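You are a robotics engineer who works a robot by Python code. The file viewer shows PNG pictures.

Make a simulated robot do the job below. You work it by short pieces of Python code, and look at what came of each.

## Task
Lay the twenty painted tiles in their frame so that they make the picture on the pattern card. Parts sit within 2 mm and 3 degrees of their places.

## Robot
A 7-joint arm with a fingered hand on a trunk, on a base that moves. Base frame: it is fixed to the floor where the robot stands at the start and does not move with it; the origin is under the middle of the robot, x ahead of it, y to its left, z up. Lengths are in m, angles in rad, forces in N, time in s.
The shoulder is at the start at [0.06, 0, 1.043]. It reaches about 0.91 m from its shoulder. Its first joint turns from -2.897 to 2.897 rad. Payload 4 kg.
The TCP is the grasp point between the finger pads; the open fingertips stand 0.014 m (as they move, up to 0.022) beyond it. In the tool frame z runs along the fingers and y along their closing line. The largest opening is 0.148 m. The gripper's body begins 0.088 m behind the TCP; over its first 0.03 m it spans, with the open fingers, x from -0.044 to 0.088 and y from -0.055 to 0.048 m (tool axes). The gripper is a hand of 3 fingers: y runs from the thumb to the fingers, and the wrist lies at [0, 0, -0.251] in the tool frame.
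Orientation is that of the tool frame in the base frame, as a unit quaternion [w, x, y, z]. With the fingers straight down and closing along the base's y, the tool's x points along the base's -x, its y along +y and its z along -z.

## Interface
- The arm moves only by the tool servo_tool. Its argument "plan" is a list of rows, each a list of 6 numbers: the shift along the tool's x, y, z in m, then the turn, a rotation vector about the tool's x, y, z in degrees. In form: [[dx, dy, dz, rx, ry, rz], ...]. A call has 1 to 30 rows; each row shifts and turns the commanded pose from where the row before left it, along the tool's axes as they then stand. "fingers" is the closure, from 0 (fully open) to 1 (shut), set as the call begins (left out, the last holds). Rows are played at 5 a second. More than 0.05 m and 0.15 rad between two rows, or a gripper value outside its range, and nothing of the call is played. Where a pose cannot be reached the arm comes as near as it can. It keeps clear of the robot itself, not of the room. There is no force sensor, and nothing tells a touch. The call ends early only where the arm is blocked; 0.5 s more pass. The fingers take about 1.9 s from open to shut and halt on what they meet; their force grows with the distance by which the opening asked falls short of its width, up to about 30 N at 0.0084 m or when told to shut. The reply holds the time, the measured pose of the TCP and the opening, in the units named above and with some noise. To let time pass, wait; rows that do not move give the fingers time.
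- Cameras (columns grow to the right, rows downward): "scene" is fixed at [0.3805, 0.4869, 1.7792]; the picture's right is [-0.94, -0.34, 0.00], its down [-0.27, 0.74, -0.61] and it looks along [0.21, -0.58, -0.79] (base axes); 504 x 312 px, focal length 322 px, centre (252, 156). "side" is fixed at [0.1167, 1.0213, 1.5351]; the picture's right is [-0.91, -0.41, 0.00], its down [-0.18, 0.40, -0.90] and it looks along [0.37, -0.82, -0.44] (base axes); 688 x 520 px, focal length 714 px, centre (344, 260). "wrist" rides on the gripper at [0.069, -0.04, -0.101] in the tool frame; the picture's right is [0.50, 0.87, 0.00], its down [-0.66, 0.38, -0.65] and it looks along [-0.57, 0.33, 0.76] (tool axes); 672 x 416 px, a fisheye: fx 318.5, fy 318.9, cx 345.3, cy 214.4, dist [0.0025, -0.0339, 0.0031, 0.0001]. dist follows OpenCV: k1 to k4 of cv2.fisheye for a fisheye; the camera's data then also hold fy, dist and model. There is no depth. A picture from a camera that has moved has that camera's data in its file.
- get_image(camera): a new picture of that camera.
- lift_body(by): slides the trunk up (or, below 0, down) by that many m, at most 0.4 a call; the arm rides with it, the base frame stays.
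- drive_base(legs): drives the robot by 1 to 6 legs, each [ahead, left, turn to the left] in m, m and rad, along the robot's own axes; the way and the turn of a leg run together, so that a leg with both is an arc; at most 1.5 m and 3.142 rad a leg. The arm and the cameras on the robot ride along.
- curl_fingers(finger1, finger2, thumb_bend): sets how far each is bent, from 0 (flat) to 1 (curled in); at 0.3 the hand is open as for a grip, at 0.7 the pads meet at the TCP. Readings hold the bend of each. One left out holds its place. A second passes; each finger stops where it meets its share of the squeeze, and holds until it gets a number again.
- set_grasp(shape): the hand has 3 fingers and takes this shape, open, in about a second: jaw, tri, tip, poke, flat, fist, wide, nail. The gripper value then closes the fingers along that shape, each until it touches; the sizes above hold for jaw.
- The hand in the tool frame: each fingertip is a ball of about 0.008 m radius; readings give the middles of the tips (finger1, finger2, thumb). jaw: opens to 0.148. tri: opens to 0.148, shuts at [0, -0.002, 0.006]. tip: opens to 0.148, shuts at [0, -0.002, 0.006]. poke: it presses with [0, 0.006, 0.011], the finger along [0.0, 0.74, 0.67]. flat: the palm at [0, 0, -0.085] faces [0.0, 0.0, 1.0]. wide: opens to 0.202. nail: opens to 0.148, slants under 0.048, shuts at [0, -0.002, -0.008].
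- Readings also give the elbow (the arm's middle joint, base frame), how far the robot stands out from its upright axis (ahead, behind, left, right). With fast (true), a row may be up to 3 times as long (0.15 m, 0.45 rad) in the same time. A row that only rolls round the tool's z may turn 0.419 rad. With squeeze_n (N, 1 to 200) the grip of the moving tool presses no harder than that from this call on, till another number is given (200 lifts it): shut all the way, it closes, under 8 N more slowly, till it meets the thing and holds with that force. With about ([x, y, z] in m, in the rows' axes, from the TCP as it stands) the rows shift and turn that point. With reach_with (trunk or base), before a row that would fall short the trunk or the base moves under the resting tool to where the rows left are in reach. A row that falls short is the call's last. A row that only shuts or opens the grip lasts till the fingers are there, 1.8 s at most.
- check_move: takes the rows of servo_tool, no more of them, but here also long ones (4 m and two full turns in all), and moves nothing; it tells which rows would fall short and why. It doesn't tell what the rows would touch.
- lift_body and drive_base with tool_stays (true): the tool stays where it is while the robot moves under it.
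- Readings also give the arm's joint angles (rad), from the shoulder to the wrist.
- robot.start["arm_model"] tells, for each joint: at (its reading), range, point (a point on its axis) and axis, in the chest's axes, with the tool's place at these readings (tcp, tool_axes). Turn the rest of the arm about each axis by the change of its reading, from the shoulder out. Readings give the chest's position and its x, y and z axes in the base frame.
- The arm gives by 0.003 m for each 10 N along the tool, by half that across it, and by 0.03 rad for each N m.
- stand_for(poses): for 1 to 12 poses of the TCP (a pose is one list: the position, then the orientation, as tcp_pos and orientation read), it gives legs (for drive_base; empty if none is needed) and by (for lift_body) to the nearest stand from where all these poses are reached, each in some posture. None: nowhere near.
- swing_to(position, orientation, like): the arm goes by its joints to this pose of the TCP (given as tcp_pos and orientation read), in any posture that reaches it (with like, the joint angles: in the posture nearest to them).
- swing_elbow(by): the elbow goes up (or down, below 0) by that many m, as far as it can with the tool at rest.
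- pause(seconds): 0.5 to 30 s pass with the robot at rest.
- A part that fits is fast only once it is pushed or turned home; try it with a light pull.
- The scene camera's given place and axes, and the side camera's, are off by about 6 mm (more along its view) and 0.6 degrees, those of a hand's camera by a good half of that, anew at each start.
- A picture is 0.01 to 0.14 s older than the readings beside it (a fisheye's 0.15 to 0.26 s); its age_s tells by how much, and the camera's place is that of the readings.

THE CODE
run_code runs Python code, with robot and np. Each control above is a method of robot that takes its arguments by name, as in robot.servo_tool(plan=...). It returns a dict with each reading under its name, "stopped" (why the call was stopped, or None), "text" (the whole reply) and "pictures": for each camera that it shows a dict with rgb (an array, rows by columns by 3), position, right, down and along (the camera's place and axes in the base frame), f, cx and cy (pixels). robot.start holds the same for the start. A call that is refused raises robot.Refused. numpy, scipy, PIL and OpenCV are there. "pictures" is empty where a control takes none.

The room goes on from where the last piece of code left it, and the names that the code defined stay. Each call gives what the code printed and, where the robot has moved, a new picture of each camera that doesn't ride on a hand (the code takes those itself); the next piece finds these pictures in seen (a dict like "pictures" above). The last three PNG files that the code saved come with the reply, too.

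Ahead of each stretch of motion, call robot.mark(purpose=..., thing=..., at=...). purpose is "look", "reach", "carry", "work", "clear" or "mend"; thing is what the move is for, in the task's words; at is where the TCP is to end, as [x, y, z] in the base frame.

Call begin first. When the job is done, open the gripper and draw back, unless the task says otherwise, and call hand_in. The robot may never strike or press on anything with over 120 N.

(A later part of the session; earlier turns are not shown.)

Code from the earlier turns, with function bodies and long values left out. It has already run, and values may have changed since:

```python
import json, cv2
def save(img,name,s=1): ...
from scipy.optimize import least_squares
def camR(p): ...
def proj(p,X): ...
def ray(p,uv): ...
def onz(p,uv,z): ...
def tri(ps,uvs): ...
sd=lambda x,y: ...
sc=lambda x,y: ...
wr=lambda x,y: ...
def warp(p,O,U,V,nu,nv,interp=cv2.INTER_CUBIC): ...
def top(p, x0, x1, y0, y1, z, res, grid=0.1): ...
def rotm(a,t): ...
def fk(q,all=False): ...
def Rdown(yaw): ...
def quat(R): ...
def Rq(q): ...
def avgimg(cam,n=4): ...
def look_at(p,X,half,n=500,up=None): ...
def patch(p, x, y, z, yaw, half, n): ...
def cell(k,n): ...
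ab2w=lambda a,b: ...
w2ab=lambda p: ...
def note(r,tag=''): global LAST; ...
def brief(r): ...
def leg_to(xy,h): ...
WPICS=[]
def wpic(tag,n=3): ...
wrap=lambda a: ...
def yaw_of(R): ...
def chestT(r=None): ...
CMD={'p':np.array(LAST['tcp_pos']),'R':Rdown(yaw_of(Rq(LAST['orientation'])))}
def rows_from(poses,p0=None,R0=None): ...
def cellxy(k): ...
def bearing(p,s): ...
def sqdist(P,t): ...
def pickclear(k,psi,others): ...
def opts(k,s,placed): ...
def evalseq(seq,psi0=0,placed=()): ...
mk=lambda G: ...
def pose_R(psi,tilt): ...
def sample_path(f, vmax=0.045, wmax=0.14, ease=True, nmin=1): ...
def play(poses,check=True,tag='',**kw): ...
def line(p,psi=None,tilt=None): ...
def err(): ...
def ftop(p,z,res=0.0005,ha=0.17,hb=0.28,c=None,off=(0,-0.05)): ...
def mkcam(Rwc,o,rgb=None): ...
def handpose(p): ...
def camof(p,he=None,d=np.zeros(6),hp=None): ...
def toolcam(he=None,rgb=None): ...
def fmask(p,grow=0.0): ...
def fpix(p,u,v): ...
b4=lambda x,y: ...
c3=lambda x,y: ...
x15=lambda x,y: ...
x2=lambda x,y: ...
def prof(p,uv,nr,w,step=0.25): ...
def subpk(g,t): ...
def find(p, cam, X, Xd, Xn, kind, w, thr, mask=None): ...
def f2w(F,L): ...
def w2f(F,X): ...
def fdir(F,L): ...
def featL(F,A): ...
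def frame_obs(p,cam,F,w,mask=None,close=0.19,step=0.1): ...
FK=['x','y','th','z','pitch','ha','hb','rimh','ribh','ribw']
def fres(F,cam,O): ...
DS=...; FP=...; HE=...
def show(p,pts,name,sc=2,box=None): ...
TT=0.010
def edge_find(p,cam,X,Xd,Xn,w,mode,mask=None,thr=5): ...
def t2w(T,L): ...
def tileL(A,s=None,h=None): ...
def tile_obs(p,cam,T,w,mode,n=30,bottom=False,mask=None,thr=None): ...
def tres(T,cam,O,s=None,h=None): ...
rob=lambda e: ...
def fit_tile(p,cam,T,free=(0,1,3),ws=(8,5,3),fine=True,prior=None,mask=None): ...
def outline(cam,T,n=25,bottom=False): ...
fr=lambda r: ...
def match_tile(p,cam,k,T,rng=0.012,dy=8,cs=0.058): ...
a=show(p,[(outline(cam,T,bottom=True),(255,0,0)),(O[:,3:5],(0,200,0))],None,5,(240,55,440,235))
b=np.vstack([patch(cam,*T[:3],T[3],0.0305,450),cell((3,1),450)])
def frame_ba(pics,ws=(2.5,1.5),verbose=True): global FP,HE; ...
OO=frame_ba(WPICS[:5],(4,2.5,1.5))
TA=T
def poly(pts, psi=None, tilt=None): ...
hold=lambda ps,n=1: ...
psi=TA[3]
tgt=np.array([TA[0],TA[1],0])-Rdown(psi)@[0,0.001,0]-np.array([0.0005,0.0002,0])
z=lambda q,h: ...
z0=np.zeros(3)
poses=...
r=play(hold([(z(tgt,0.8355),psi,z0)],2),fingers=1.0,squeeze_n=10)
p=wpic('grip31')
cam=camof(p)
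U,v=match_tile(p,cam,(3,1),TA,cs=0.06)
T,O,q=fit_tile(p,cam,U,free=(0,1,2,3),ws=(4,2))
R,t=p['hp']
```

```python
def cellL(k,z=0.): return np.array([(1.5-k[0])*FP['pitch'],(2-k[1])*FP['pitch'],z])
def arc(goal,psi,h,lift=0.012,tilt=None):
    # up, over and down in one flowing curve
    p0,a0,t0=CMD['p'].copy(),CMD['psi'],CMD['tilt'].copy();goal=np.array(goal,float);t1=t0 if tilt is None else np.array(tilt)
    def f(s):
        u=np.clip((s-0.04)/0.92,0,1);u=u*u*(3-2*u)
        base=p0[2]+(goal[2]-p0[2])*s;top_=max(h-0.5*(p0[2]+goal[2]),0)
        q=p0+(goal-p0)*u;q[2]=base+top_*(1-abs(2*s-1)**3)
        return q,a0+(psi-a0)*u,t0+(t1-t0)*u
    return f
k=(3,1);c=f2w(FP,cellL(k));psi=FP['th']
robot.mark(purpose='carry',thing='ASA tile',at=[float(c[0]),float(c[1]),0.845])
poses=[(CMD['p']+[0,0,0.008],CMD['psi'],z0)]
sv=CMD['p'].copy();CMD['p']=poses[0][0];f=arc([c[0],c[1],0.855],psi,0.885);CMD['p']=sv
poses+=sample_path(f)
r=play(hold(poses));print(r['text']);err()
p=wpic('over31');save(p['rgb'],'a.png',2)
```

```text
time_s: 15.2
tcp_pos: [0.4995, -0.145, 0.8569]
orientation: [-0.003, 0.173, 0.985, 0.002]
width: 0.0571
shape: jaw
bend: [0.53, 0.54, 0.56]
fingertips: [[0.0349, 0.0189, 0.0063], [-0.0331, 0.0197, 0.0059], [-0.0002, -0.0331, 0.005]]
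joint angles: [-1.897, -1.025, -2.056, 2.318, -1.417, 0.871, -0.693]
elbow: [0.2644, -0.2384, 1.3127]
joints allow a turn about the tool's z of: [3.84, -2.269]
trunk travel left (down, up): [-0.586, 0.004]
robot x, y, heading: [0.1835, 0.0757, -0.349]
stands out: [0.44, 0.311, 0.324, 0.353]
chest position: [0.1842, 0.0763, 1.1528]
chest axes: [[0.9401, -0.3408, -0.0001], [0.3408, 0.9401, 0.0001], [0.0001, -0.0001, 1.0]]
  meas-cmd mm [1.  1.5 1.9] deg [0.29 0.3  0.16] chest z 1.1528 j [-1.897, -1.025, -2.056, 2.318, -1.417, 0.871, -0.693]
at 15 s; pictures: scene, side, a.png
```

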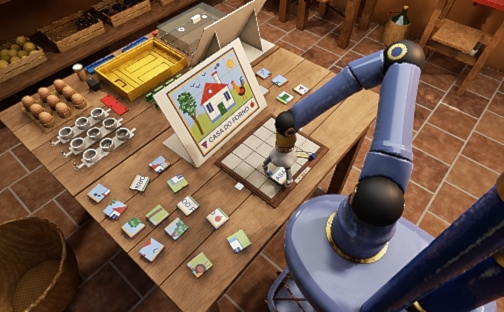

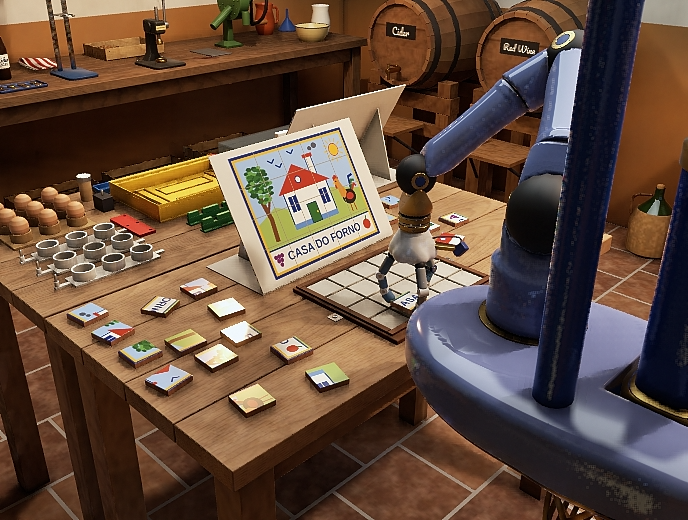

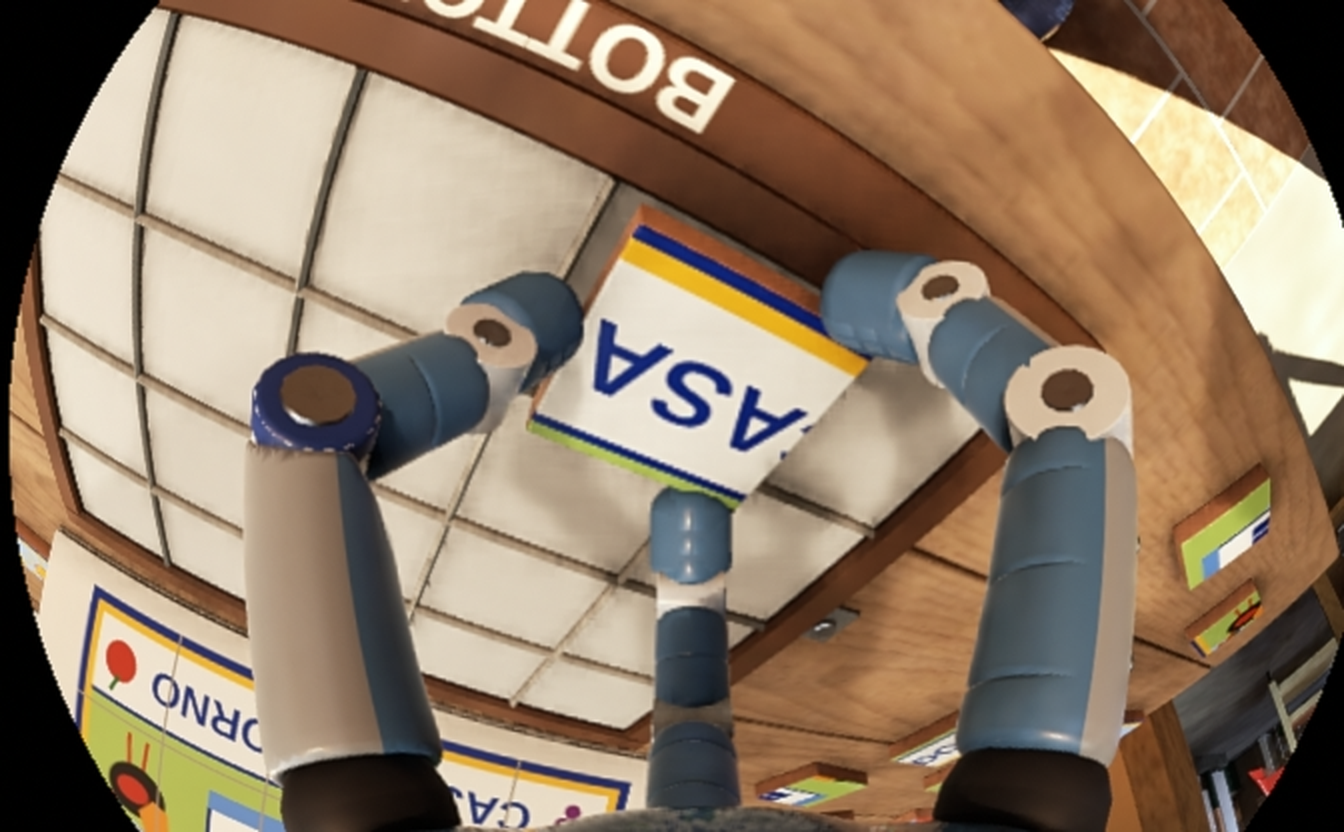

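```python
GM=np.zeros((416,672),np.uint8)
for pl in ([(462,300),(490,280),(535,268),(570,285),(586,320),(575,355),(530,395),(500,425),(375,482),(400,560),(445,740),(445,832),(260,832),(270,760),(243,480),(248,410),(275,362),(320,350),(365,362),(445,330),(445,310)],
 [(818,295),(835,262),(870,248),(935,255),(975,262),(992,295),(1055,345),(1100,350),(1132,380),(1138,460),(1135,600),(1110,770),(1110,832),(930,832),(955,755),(1003,455),(935,385),(915,365),(860,360),(830,335)],
 [(648,520),(660,490),(695,483),(728,500),(735,570),(735,832),(645,832)]):
    cv2.fillPoly(GM,[(np.array(pl)/2).astype(np.int32)],1)
GM=cv2.dilate(GM,np.ones((3,3),np.uint8));GMW=cv2.dilate(GM,np.ones((11,11),np.uint8))
yy,xx=np.mgrid[:416,:672];OUT=(np.hypot(xx-345.3,yy-214.4)>330)|(yy>398)|(yy<2);GM[OUT]=1;GMW[OUT]=1
def tilemask(cam,T,m,grow=5):
    a=np.zeros_like(m);cv2.fillConvexPoly(a,cv2.convexHull(outline(cam,T,8,True).round().astype(np.int32)),1)
    return m|cv2.dilate(a,np.ones((grow,grow),np.uint8))
def frame_obs(p,cam,F,w,mask=None,step=0.07):
    cl=w2f(F,cam['position']);out=[]
    for ax,N,M in((0,2,2.5),(1,2.5,2)):
        al=np.arange(-M+step/2,M,step);fr_=(al+M)%1;al=al[(fr_>0.1)&(fr_<0.9)]
        for gi in np.arange(-N,N+.1):
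            D=np.zeros(3);D[1-ax]=1;Nn=np.zeros(3);Nn[ax]=1;side=np.sign(cl[ax]-gi*F['pitch'])
            mkA=lambda ty,sd:np.array([[ax,gi,a,ty,sd] for a in al])
            if abs(gi)==N: ls=[(0 if side!=np.sign(gi) else 1,0,'down',np.sign(gi),12,al==al)]
            else:
                lo=f2w(F,featL(F,mkA(3,side)));hi=f2w(F,featL(F,mkA(4,side)));u=proj(cam,lo);tg=proj(cam,lo+fdir(F,D)*1e-3)-u;tg/=np.linalg.norm(tg,axis=1)[:,None]
                dv=proj(cam,hi)-u;wall=np.abs(dv[:,0]*tg[:,1]-dv[:,1]*tg[:,0]);obl=abs(cl[ax]-gi*F['pitch'])/cl[2]
                near=(wall>2.3)&(w<=2.5)
                ls=[(5,side,'dark',1,3,~near&(obl>0.25)&((wall<1.3)|(w>2.5))),(3,side,'down',-side,8,near),(4,side,'up',-side,6,near&(wall>3))]
            for ty,sd,kind,sg,thr,kk in ls:
                A=mkA(ty,sd)[kk]
                if len(A)==0: continue
                X=f2w(F,featL(F,A));uv,nr,ok,st=find(p,cam,X,fdir(F,D),fdir(F,Nn*sg),kind,w,thr,mask);out.append(np.c_[A,uv,nr][ok])
    return np.vstack(out)
def featL(F,A):
    ax,gi,al,ty,sd=A.T;ax=ax.astype(int);L=np.zeros((len(A),3));n=np.arange(len(A))
    half=np.where(ax==0,F['ha'],F['hb'])
    L[n,ax]=np.where(ty<=1,np.sign(gi)*half,gi*F['pitch']+sd*F['ribw']/2*np.where(ty==5,0.6,1));L[n,1-ax]=al*F['pitch']
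    L[:,2]=np.select([ty==0,ty==1,ty==3,ty==4,ty==5],[0,F['rimh'],0,F['ribh'],F['ribh']*0.6]);return L
p=WPICS[7];p['mask']=GM;cam=camof(p);R,t=p['hp']
T=np.r_[t+R@[0.0005,0.002,0.007],FP['th'],0,0];U,v=match_tile(p,cam,(3,1),T,rng=0.006,dy=4,cs=0.06)
p['fmask']=tilemask(cam,U,GMW,9);WPICS[6]['fmask']=GMW
FP.update(ribh=0.003,rimh=0.003,ribw=0.002,z=0.8265,x=0.565)
OO=frame_ba(WPICS[:8],(6,4,2.5,2,1.5))
for i,n in((7,'a.png'),(6,'b.png')):
    p=WPICS[i];show(p,[(proj(camof(p,HE,p['d']),f2w(FP,featL(FP,OO[i][:,:5]))),(255,0,0)),(OO[i][:,5:7],(0,200,0))],n,3,(0,0,520,380) if i==7 else (300,0,672,300))
```

```text
[510, 461, 303, 41, 65, 60, 93, 291] [0.09, 0.13, 0.11, 0.1, 0.06, 0.09, 0.07, 0.11]
{'x': (562.89, 0.6), 'y': (-235.02, 0.64), 'th': (-354.68, 2.0), 'z': (830.47, 2.04), 'pitch': (59.93, 0.11), 'ha': (117.93, 0.27), 'hb': (148.32, 0.26), 'rimh': (-0.11, 0.39), 'ribh': (0.58, 0.21), 'ribw': (2.87, 0.27)} -20.32145367018173
[ 0.0011 -0.0002  0.0001 -0.0064  0.0086 -0.0023] [0.0004 0.0004 0.002  0.0008 0.0008 0.002 ]
[[-0.0004 -0.0006 -0.0001  0.0005 -0.0008 -0.0011]
 [ 0.0016  0.0002  0.      0.001  -0.001   0.0002]
 [-0.0013  0.0007  0.0004  0.0028  0.0003  0.0013]
 [-0.0001 -0.001  -0.0004 -0.0006  0.0011 -0.0006]
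 [ 0.0004  0.0005  0.0003  0.0002 -0.0002  0.0001]
 [ 0.0003  0.0002 -0.0001  0.0005  0.0013 -0.0004]
 [-0.0003 -0.0002 -0.0004  0.0003  0.0015 -0.0009]
 [-0.0002  0.0002  0.0003  0.0019  0.0004  0.0017]]
at 15 s; pictures: a.png, b.png
```

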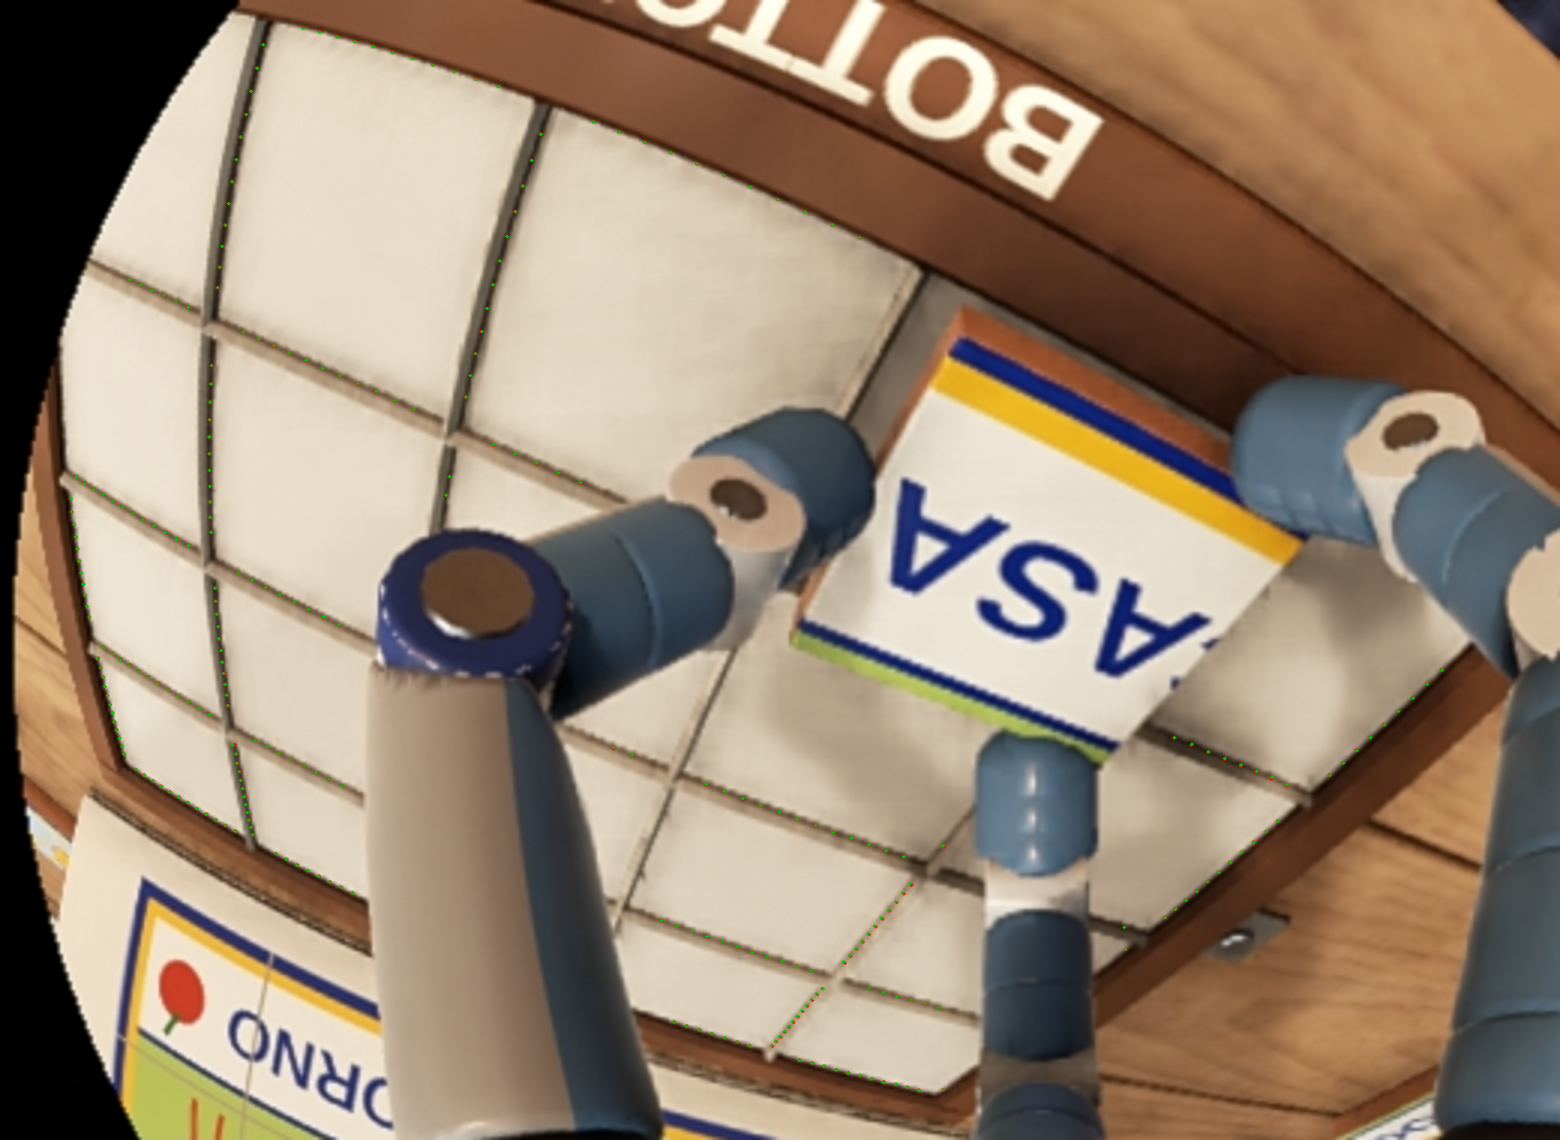

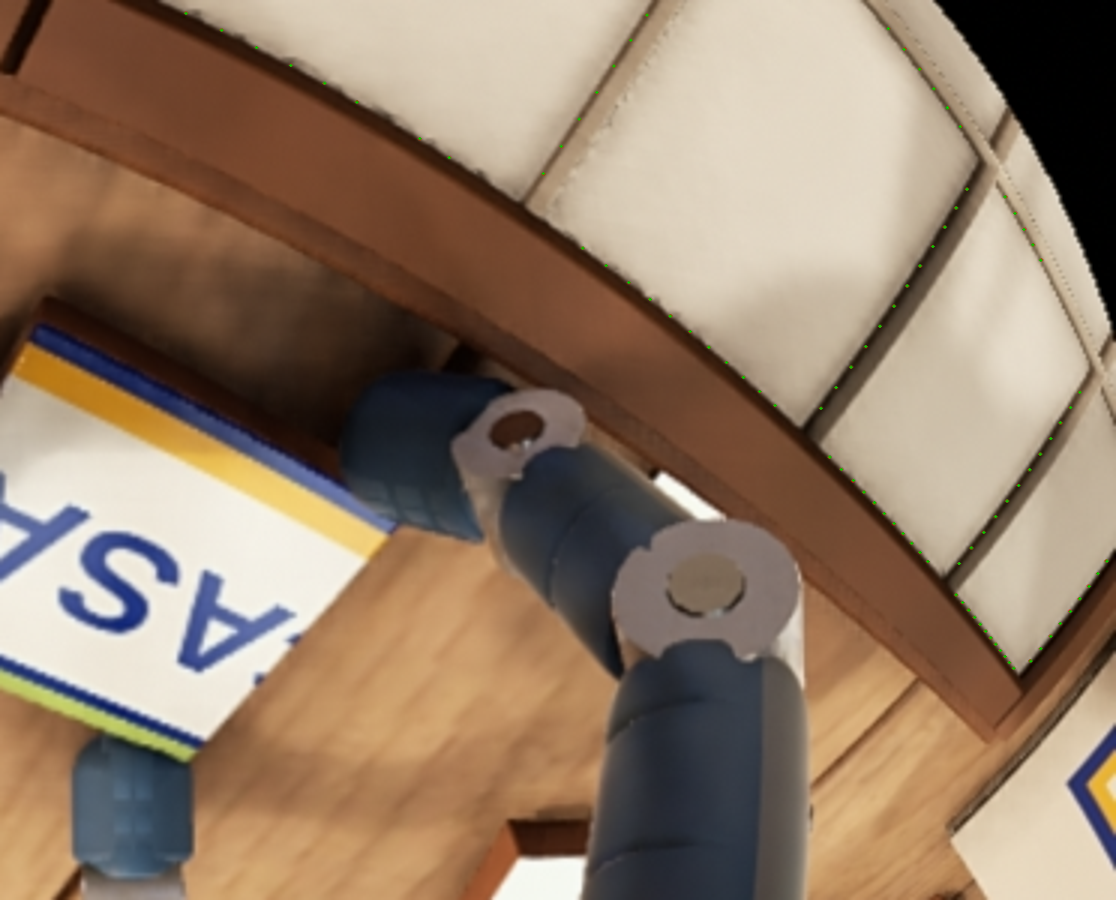

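```python
def strip(p,ax,gi,al0,al1,half=0.012,res=0.00008,z=0.):
    cam=camof(p,HE,p['d']);O=np.zeros(3);O[ax]=gi*FP['pitch']-half;O[1-ax]=al0*FP['pitch'];O[2]=z
    U=np.zeros(3);U[ax]=res;V=np.zeros(3);V[1-ax]=(al1-al0)*FP['pitch']/70
    im=warp(cam,f2w(FP,O),fdir(FP,U),fdir(FP,V),int(2*half/res),70).copy();cl=w2f(FP,cam['position'])
    out=np.zeros((190,im.shape[1],3),np.uint8);out[:70]=im;g=im.astype(float).mean((0,2))
    for m in range(-11,12): cv2.line(out,(int((m*.001+half)/res),70),(int((m*.001+half)/res),190),(90,90,90) if m else (255,0,0),1)
    cv2.polylines(out,[np.c_[np.arange(len(g)),188-g*0.45].astype(np.int32)],False,(0,255,0),1)
    cv2.putText(out,'%s ax%d g%.1f tan %.2f'%(p['tag'],ax,gi,(cl[ax]-gi*FP['pitch'])/cl[2]),(2,185),0,0.45,(255,255,0),1);out[:,-2:]=255
    return out
P7,P6,P4=WPICS[7],WPICS[6],WPICS[4]
L=[(P7,1,-1.5,-1.8,-1.2),(P7,1,-0.5,-1.8,-1.2),(P7,1,0.5,-1.9,-1.6),(P7,1,0.5,0.2,0.8),(P7,1,1.5,1.2,1.8),
(P7,0,-1,-1.3,-0.7),(P7,0,-1,1.7,2.3),(P7,0,0,0.7,1.3),(P7,0,-2,-1.3,-0.7),(P7,0,-2,-0.3,0.3),
(P7,1,2.5,-0.8,-0.2),(P7,1,-2.5,-0.8,-0.2),(P7,0,2,0.7,1.3),(P6,0,-1,-2.4,-2.1),(P6,0,0,-2.3,-1.7),
(P6,0,1,-2.3,-1.7),(P6,1,-1.5,-0.3,-0.1),(P6,1,-1.5,0.2,0.8),(P6,1,-2.5,-0.8,-0.2),(P6,0,2,-2.3,-1.8)]
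S=[strip(*l) for l in L];save(np.vstack([np.hstack(S[i*5:i*5+5]) for i in range(4)]),'a.png')
save(P7['rgb'][0:190,30:330],'b.png',5)
```

```text
at 15 s; pictures: a.png, b.png
```

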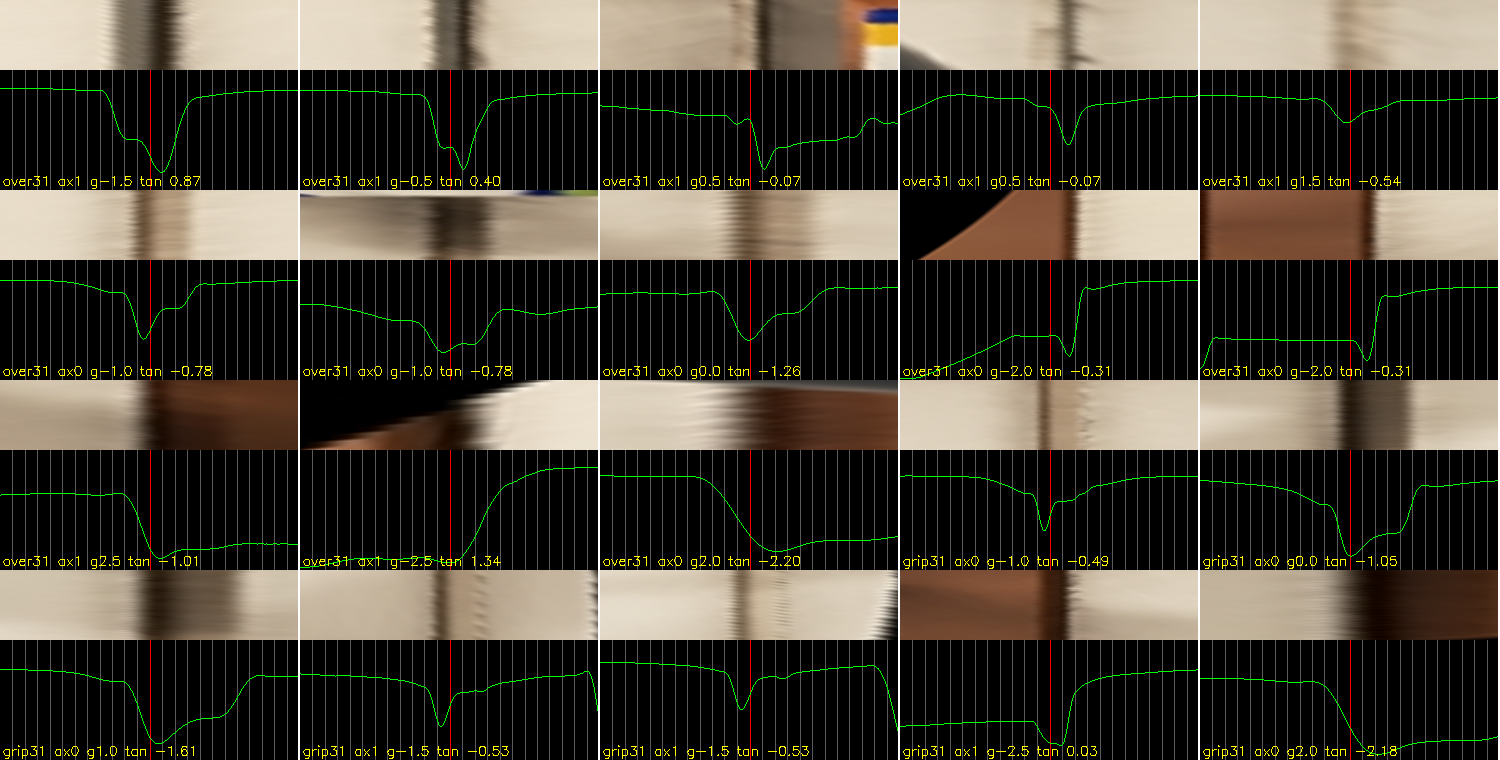

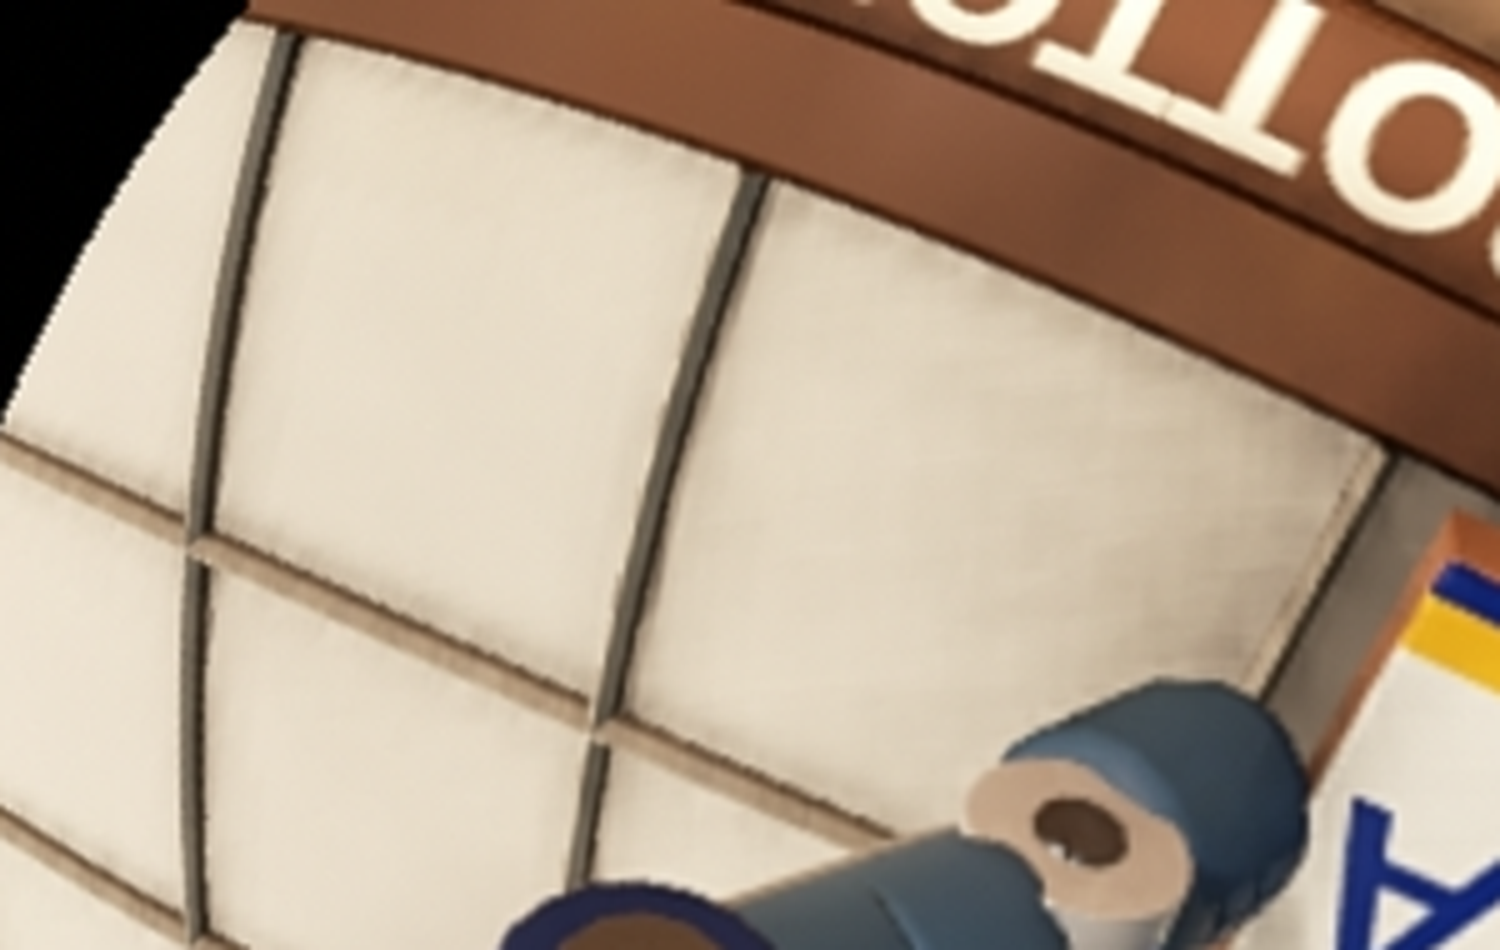

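```python
def featL(F,A):
    ax,gi,al,ty,sd=A.T;ax=ax.astype(int);L=np.zeros((len(A),3));n=np.arange(len(A))
    half=np.where(ax==0,F['ha'],F['hb'])
    L[n,ax]=np.select([ty==0,ty==1,ty==3,ty==4,ty==5],[np.sign(gi)*half,np.sign(gi)*half,gi*F['pitch']+sd*F['ribw']/2,gi*F['pitch'],gi*F['pitch']+sd*F['ribw']*0.4]);L[n,1-ax]=al*F['pitch']
    L[:,2]=np.select([ty==0,ty==1,ty==3,ty==4,ty==5],[0,F['rimh'],0,F['ribh'],F['ribh']*0.38]);return L
def frame_obs(p,cam,F,w,mask=None,step=0.07):
    cl=w2f(F,cam['position']);out=[]
    for ax,N,M in((0,2,2.5),(1,2.5,2)):
        al=np.arange(-M+step/2,M,step);fr_=(al+M)%1;al=al[(fr_>0.12)&(fr_<0.88)]
        for gi in np.arange(-N,N+.1):
            D=np.zeros(3);D[1-ax]=1;Nn=np.zeros(3);Nn[ax]=1;side=np.sign(cl[ax]-gi*F['pitch']);obl=abs(cl[ax]-gi*F['pitch'])/cl[2]
            mkA=lambda ty,sd:np.array([[ax,gi,a,ty,sd] for a in al])
            if abs(gi)==N:
                if side==np.sign(gi) and obl>0.5: continue
                ls=[(0 if side!=np.sign(gi) else 1,0,'down',np.sign(gi),12,al==al)]
            else:
                lo=f2w(F,featL(F,mkA(3,side)));hi=f2w(F,featL(F,mkA(4,side)));u=proj(cam,lo);tg=proj(cam,lo+fdir(F,D)*1e-3)-u;tg/=np.linalg.norm(tg,axis=1)[:,None]
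                dv=proj(cam,hi)-u;wall=np.abs(dv[:,0]*tg[:,1]-dv[:,1]*tg[:,0])
                near=(wall>3.5)
                ls=[(5,side,'dark',1,3,~near&(obl>0.25)&((wall<2.6)|(w>2.5))),(3,side,'down',-side,8,near&(obl>0.2)),(4,side,'up',-side,5,near&(obl>0.55)&(w<=2.5))]
            for ty,sd,kind,sg,thr,kk in ls:
                A=mkA(ty,sd)[kk]
                if len(A)==0: continue
                X=f2w(F,featL(F,A));uv,nr,ok,st=find(p,cam,X,fdir(F,D),fdir(F,Nn*sg),kind,w,thr,mask);out.append(np.c_[A,uv,nr][ok])
    return np.vstack(out)
def frame_ba(pics,ws=(2.5,1.5),verbose=True):
    global FP,HE
    for p in pics: p.setdefault('d',np.zeros(6))
    for w in ws:
        OO=[frame_obs(p,camof(p,HE,p['d']),FP,w,p.get('fmask')) for p in pics]
        def res(x):
            F=dict(zip(FK,x[:10]));he=x[10:16];ds=x[16:].reshape(-1,6)
            o=[he/np.array([.002,.002,.0001]+[.005]*3),(ds/np.array([.0005]*3+[.0015]*3)).ravel(),[(F['rimh']-.001)/.001,(F['ribh']-.004)/.001,(F['ribw']-.003)/.0005,(F['ha']-2*F['pitch']+F['ribw']/2)/.0003,(F['hb']-2.5*F['pitch']+F['ribw']/2)/.0003]]
            for p,O,d in zip(pics,OO,ds): o.append(rob(fres(F,camof(p,he,d),O)/0.4)*np.where(O[:,3]==5,0.3,0.7))
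            return np.concatenate(o)
        s=least_squares(res,np.r_[[FP[k] for k in FK],HE,np.ravel([p['d'] for p in pics])],x_scale=0.001);FP=dict(zip(FK,s.x[:10]));HE=s.x[10:16]
        for p,d in zip(pics,s.x[16:].reshape(-1,6)): p['d']=d
    sg=np.sqrt(np.diag(np.linalg.inv(s.jac.T@s.jac)))
    print([len(o) for o in OO],[round(float(np.median(np.abs(fres(FP,camof(p,HE,p['d']),O)))),2) for p,O in zip(pics,OO)])
    print({k:(round(float(FP[k])*1000,2),round(float(e)*1000,2)) for k,e in zip(FK,sg)},np.degrees(FP['th']));print(HE,sg[10:16])
    if verbose: print(np.array([p['d'] for p in pics]))
    return OO
FP.update(ribh=0.0042,ribw=0.0032,rimh=0.0005)
OO=frame_ba(WPICS[:8],(3,2.5,2,1.5))
for i in(4,5,6,7):
    e=fres(FP,camof(WPICS[i],HE,WPICS[i]['d']),OO[i]);print(i,{int(t):(int((OO[i][:,3]==t).sum()),round(float(np.median(e[OO[i][:,3]==t])),2)) for t in np.unique(OO[i][:,3])})
def fit6(p,cam,T,mask,pr=(0.01,0.01,0.004,0.1,0.05,0.05),size=None,ws=(3,2,1.5),bottom=True):
    T=np.array(T,float);Ti=T.copy()
    for w in ws:
        O=np.vstack([tile_obs(p,cam,T,w,'chroma',mask=mask,thr=4)[:,:],tile_obs(p,cam,T,min(w,2),'lin',bottom=False,mask=mask,thr=10)])
        s=least_squares(lambda x:np.r_[rob(tres(x,cam,O,size)/0.35),(x-Ti)/np.array(pr)],T,x_scale=0.001);T=s.x
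    e=tres(T,cam,O,size)
    return T,O,(np.bincount(O[np.abs(e)<0.6,0].astype(int),minlength=4).tolist(),round(float(np.median(np.abs(e))),2))
ims=[]
for i in(4,5,6,7):
    p=WPICS[i];cam=camof(p,HE,p['d']);T0i=U if i==7 else np.array([0.414,-0.4135,0.83,-2.0,0,0])
    if i>=6: p['mask']=GM
    T0i,v=match_tile(p,cam,(3,1),T0i,rng=0.006,dy=3,cs=0.06)
    T,O,q=fit6(p,cam,T0i,p['mask']);R,t=p['hp']
    print(i,T[:3],np.degrees(T[3:]).round(2),q,'tool',R.T@(T[:3]-t-p['d'][:3]))
    if i>=6: ims.append(show(p,[(outline(cam,T,bottom=True),(255,0,0)),(O[:,3:5],(0,200,0))],None,4,(255,85,445,270)))
print('offset from cell mm',(w2f(FP,T[:3])-cellL((3,1)))*1000,np.degrees(T[3]-FP['th']))
save(np.hstack(ims),'a.png')
```

```text
[432, 381, 211, 46, 86, 76, 113, 404] [0.09, 0.14, 0.11, 0.06, 0.08, 0.07, 0.05, 0.08]
{'x': (562.99, 0.63), 'y': (-235.38, 0.68), 'th': (-354.26, 2.21), 'z': (830.53, 0.41), 'pitch': (59.82, 0.12), 'ha': (118.4, 0.3), 'hb': (148.38, 0.28), 'rimh': (1.73, 0.49), 'ribh': (3.63, 0.08), 'ribw': (3.16, 0.13)} -20.29787287026214
[ 0.0008 -0.0003  0.     -0.0068  0.0079 -0.0025] [0.0004 0.0004 0.0001 0.0009 0.0009 0.0022]
[[-0.     -0.0005 -0.0001 -0.0005 -0.0001 -0.0013]
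 [ 0.001   0.0002 -0.     -0.0001 -0.0013  0.0005]
 [-0.0011  0.0006  0.0004  0.0021  0.      0.0017]
 [-0.0002 -0.0007 -0.0002 -0.0004  0.0005 -0.0004]
 [ 0.0003  0.0004  0.0003  0.0002 -0.0009  0.0002]
 [ 0.0003  0.0001 -0.      0.0005  0.0009 -0.0003]
 [-0.0002 -0.0004 -0.0005 -0.0001  0.0005 -0.0006]
 [-0.0001  0.0002  0.      0.0008  0.0001  0.0004]]
4 {0: (9, 0.09), 1: (27, -0.02), 3: (29, -0.04), 4: (21, 0.03)}
5 {0: (29, -0.05), 3: (27, 0.0), 4: (20, -0.01)}
6 {0: (49, 0.03), 3: (42, 0.03), 4: (22, -0.1)}
7 {0: (78, -0.02), 1: (22, -0.06), 3: (168, 0.01), 4: (136, -0.01)}
4 [ 0.4136 -0.4145  0.8295] [-114.72    0.03   -0.18] ([56, 50, 29, 21], 0.16) tool [ 0.0055 -0.0086  0.0211]
5 [ 0.414  -0.4146  0.8292] [-114.71   -0.13   -0.2 ] ([44, 51, 29, 50], 0.13) tool [-0.0006  0.0001  0.0048]
6 [ 0.4132 -0.4134  0.83  ] [-114.8    -0.03   -0.04] ([40, 46, 23, 11], 0.11) tool [ 0.0002 -0.0006  0.0064]
7 [ 0.4998 -0.1433  0.8497] [-19.98  -0.71   1.  ] ([19, 33, 44, 28], 0.12) tool [0.0003 0.0023 0.0062]
offset from cell mm [-1.4641  4.5845 19.2133] 0.3147878669602929
at 15 s; pictures: a.png
```

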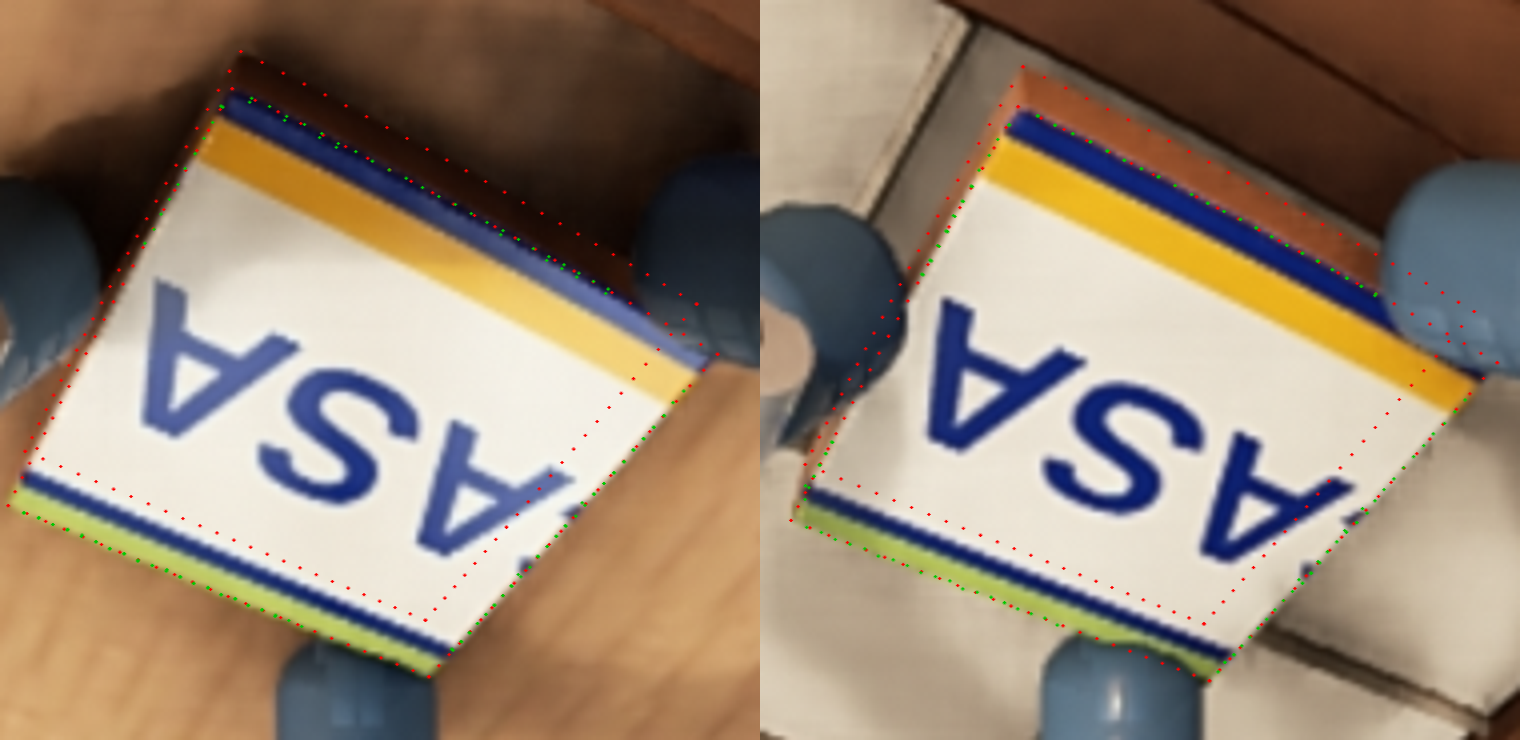

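```python
def locate(p,mask,ws=(4,2.5,1.5),tiles=()):
    d=np.zeros(6)
    for w in ws:
        cam=camof(p,HE,d);O=frame_obs(p,cam,FP,w,mask)
        OT=[(T,tile_obs(p,cam,T,w,'chroma' if w>2 else 'lin',n=16,mask=m)) for T,m in tiles]
        def rs(x):
            c=camof(p,HE,x)
            return np.concatenate([x/np.array([.0007]*3+[.002]*3),rob(fres(FP,c,O)/max(0.4,w/6))*np.where(O[:,3]==5,0.3,0.7)]+[rob(tres(T,c,o)/max(0.6,w/6))*0.4 for T,o in OT])
        s=least_squares(rs,d,x_scale=0.001);d=s.x
    p['d']=d;cam=camof(p,HE,d);e=fres(FP,cam,O)
    return cam,O,(len(O),round(float(np.median(np.abs(e))),2) if len(O) else None,(d*1000).round(1).tolist())
def held(k,tag,Tt=None,psi_off=0.):
    # pose of the held tile and of the frame from one hand picture
    p=wpic(tag);p['mask']=GM;cam=camof(p);R,t=p['hp']
    T=np.r_[t+R@(np.array([0,0.002,0.0062]) if Tt is None else Tt),yaw_of(R)+psi_off,0,0]
    U,v=match_tile(p,cam,k,T,rng=0.006,dy=4,cs=0.06);p['fmask']=tilemask(cam,U,GMW,9)
    cam,OF,qf=locate(p,p['fmask']);U[:3]+=p['d'][:3]
    T,O,q=fit6(p,cam,U,GM);off=w2f(FP,T[:3])-cellL(k)
    print(k,'frame',qf,'tile',round(v,2),q,'\n   off mm',(off*1000).round(2),'yaw',round(np.degrees(wrap(T[3]-FP['th'])),2),'tilt',np.degrees(T[4:]).round(1),'tool',((R.T@(T[:3]-t-p['d'][:3]))*1000).round(1))
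    p['T']=T;im=show(p,[(outline(cam,T),(255,0,0)),(O[:,3:5],(0,200,0)),(OF[:,5:7],(0,120,255))],None,2)
    return T,off,im
off=w2f(FP,T[:3])-cellL(k);dxy=-fdir(FP,[off[0],off[1],0]);psi=CMD['psi']-(T[3]-FP['th'])
p0=CMD['p'].copy()
robot.mark(purpose='carry',thing='ASA tile',at=[float(v) for v in p0+dxy+[0,0,-0.004]])
poses=[(p0+dxy+[0,0,-0.0015],psi,z0),(p0+dxy+[0,0,-0.0055],psi,z0)]
r=play(hold(poses));print(r['fingertips']);err()
T,off,im=held(k,'low31');save(im,'a.png')
```

```text
[[0.0322, 0.0199, 0.0056], [-0.0331, 0.0197, 0.0059], [0.0002, -0.0324, 0.0051]]
  meas-cmd mm [-1.2  0.9  1. ] deg [-0.11  0.02 -0.11] chest z 1.1528 j [-1.899, -1.033, -2.075, 2.311, -1.443, 0.864, -0.681]
(3, 1) frame (411, 0.08, [-0.0, -0.8, 1.0, 2.2, 1.8, -0.1]) tile 0.91 ([19, 29, 44, 31], 0.14) 
   off mm [-0.04 -0.92 15.12] yaw -0.76 tilt [-1.1  0.8] tool [0.  2.5 6.2]
at 16 s; pictures: scene, side, a.png
```

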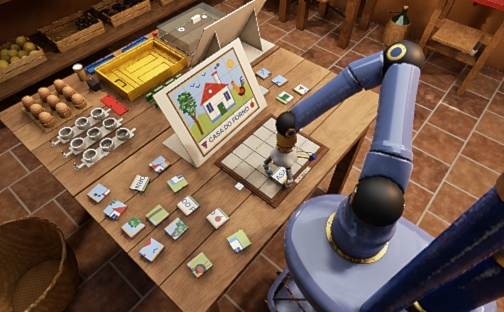

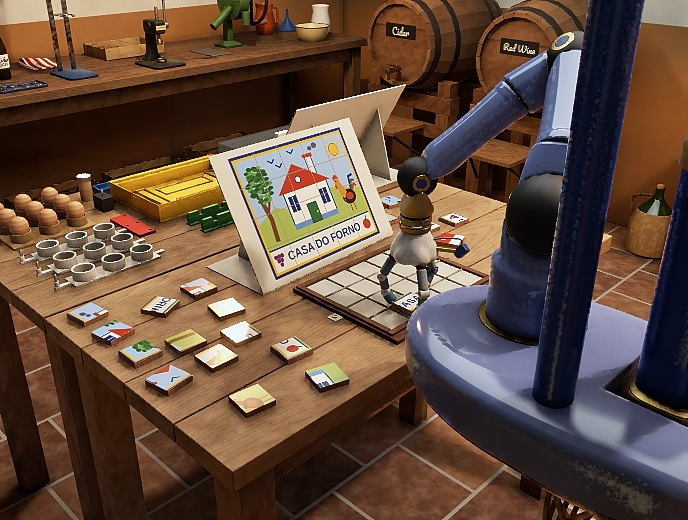

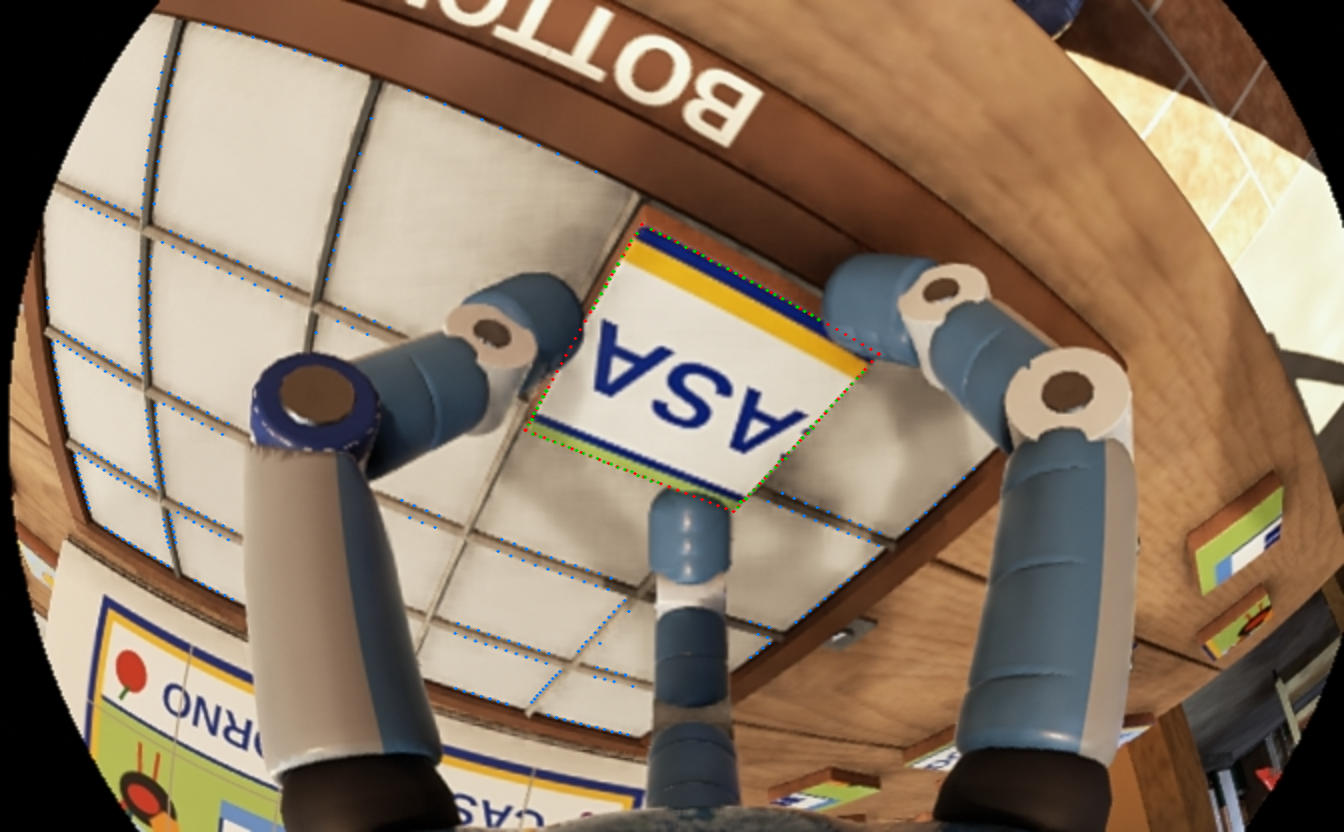

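```python
dxy=-fdir(FP,[off[0],off[1],0])*0.8;psi=CMD['psi']-wrap(T[3]-FP['th'])*0.8;p0=CMD['p'].copy()
r=play([(p0+dxy+[0,0,-0.0015],psi,z0)]);err()
robot.mark(purpose='clear',thing='ASA tile',at=[float(v) for v in CMD['p']+[0,0,0.025]])
p0=CMD['p'].copy()
r=play([(p0,psi,z0),(p0+[0,0,0.008],psi,z0),(p0+[0,0,0.022],psi,z0),(p0+[0,0,0.025],psi,z0)],fingers=fr(0.0485));print(r['time_s'],r['fingertips']);err()
def cellT(k): return np.r_[f2w(FP,cellL(k,TT)),FP['th'],0,0]
def check(k,tag):
    p=wpic(tag);p['mask']=fmask(p);cam=camof(p)
    U,v=match_tile(p,cam,k,cellT(k),rng=0.008,dy=6,cs=0.06);m=tilemask(cam,U,p['mask'],7)
    for o in PLACED:
        if o!=k: m=tilemask(cam,cellT(o),m,7)
    p['fmask']=m;cam,OF,qf=locate(p,m);U[:3]+=p['d'][:3]
    T,O,q=fit6(p,cam,U,p['mask']);off=w2f(FP,T[:3])-cellL(k)
    print(k,'frame',qf,'tile',round(v,2),q,'\n   off mm',(off*1000).round(2),'yaw',round(np.degrees(wrap(T[3]-FP['th'])),2),'tilt',np.degrees(T[4:]).round(1))
    return show(p,[(outline(cam,cellT(k)),(255,0,0)),(O[:,3:5],(0,200,0)),(OF[:,5:7],(0,120,255))],None,2)
PLACED=[(3,1)]
save(check(k,'chk31'),'a.png')
```

```text
meas-cmd mm [-0.1  1.1  2.5] deg [-0.34  0.06 -0.25] chest z 1.1529 j [-1.902, -1.037, -2.077, 2.309, -1.443, 0.866, -0.688]
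18.3 [[0.0421, 0.0238, 0.0056], [-0.0428, 0.0236, 0.0059], [-0.0002, -0.0478, 0.0068]]
  meas-cmd mm [0.6 1.5 1.6] deg [-0.45  0.08 -0.25] chest z 1.1528 j [-1.864, -0.99, -2.007, 2.32, -1.363, 0.89, -0.735]
(3, 1) frame (314, 0.08, [-1.0, -0.7, -1.9, 3.0, -0.1, -0.1]) tile 0.92 ([29, 27, 58, 52], 0.18) 
   off mm [1.38 0.78 8.29] yaw 0.43 tilt [ 0.3 -0.4]
at 18 s; pictures: scene, side, a.png
```

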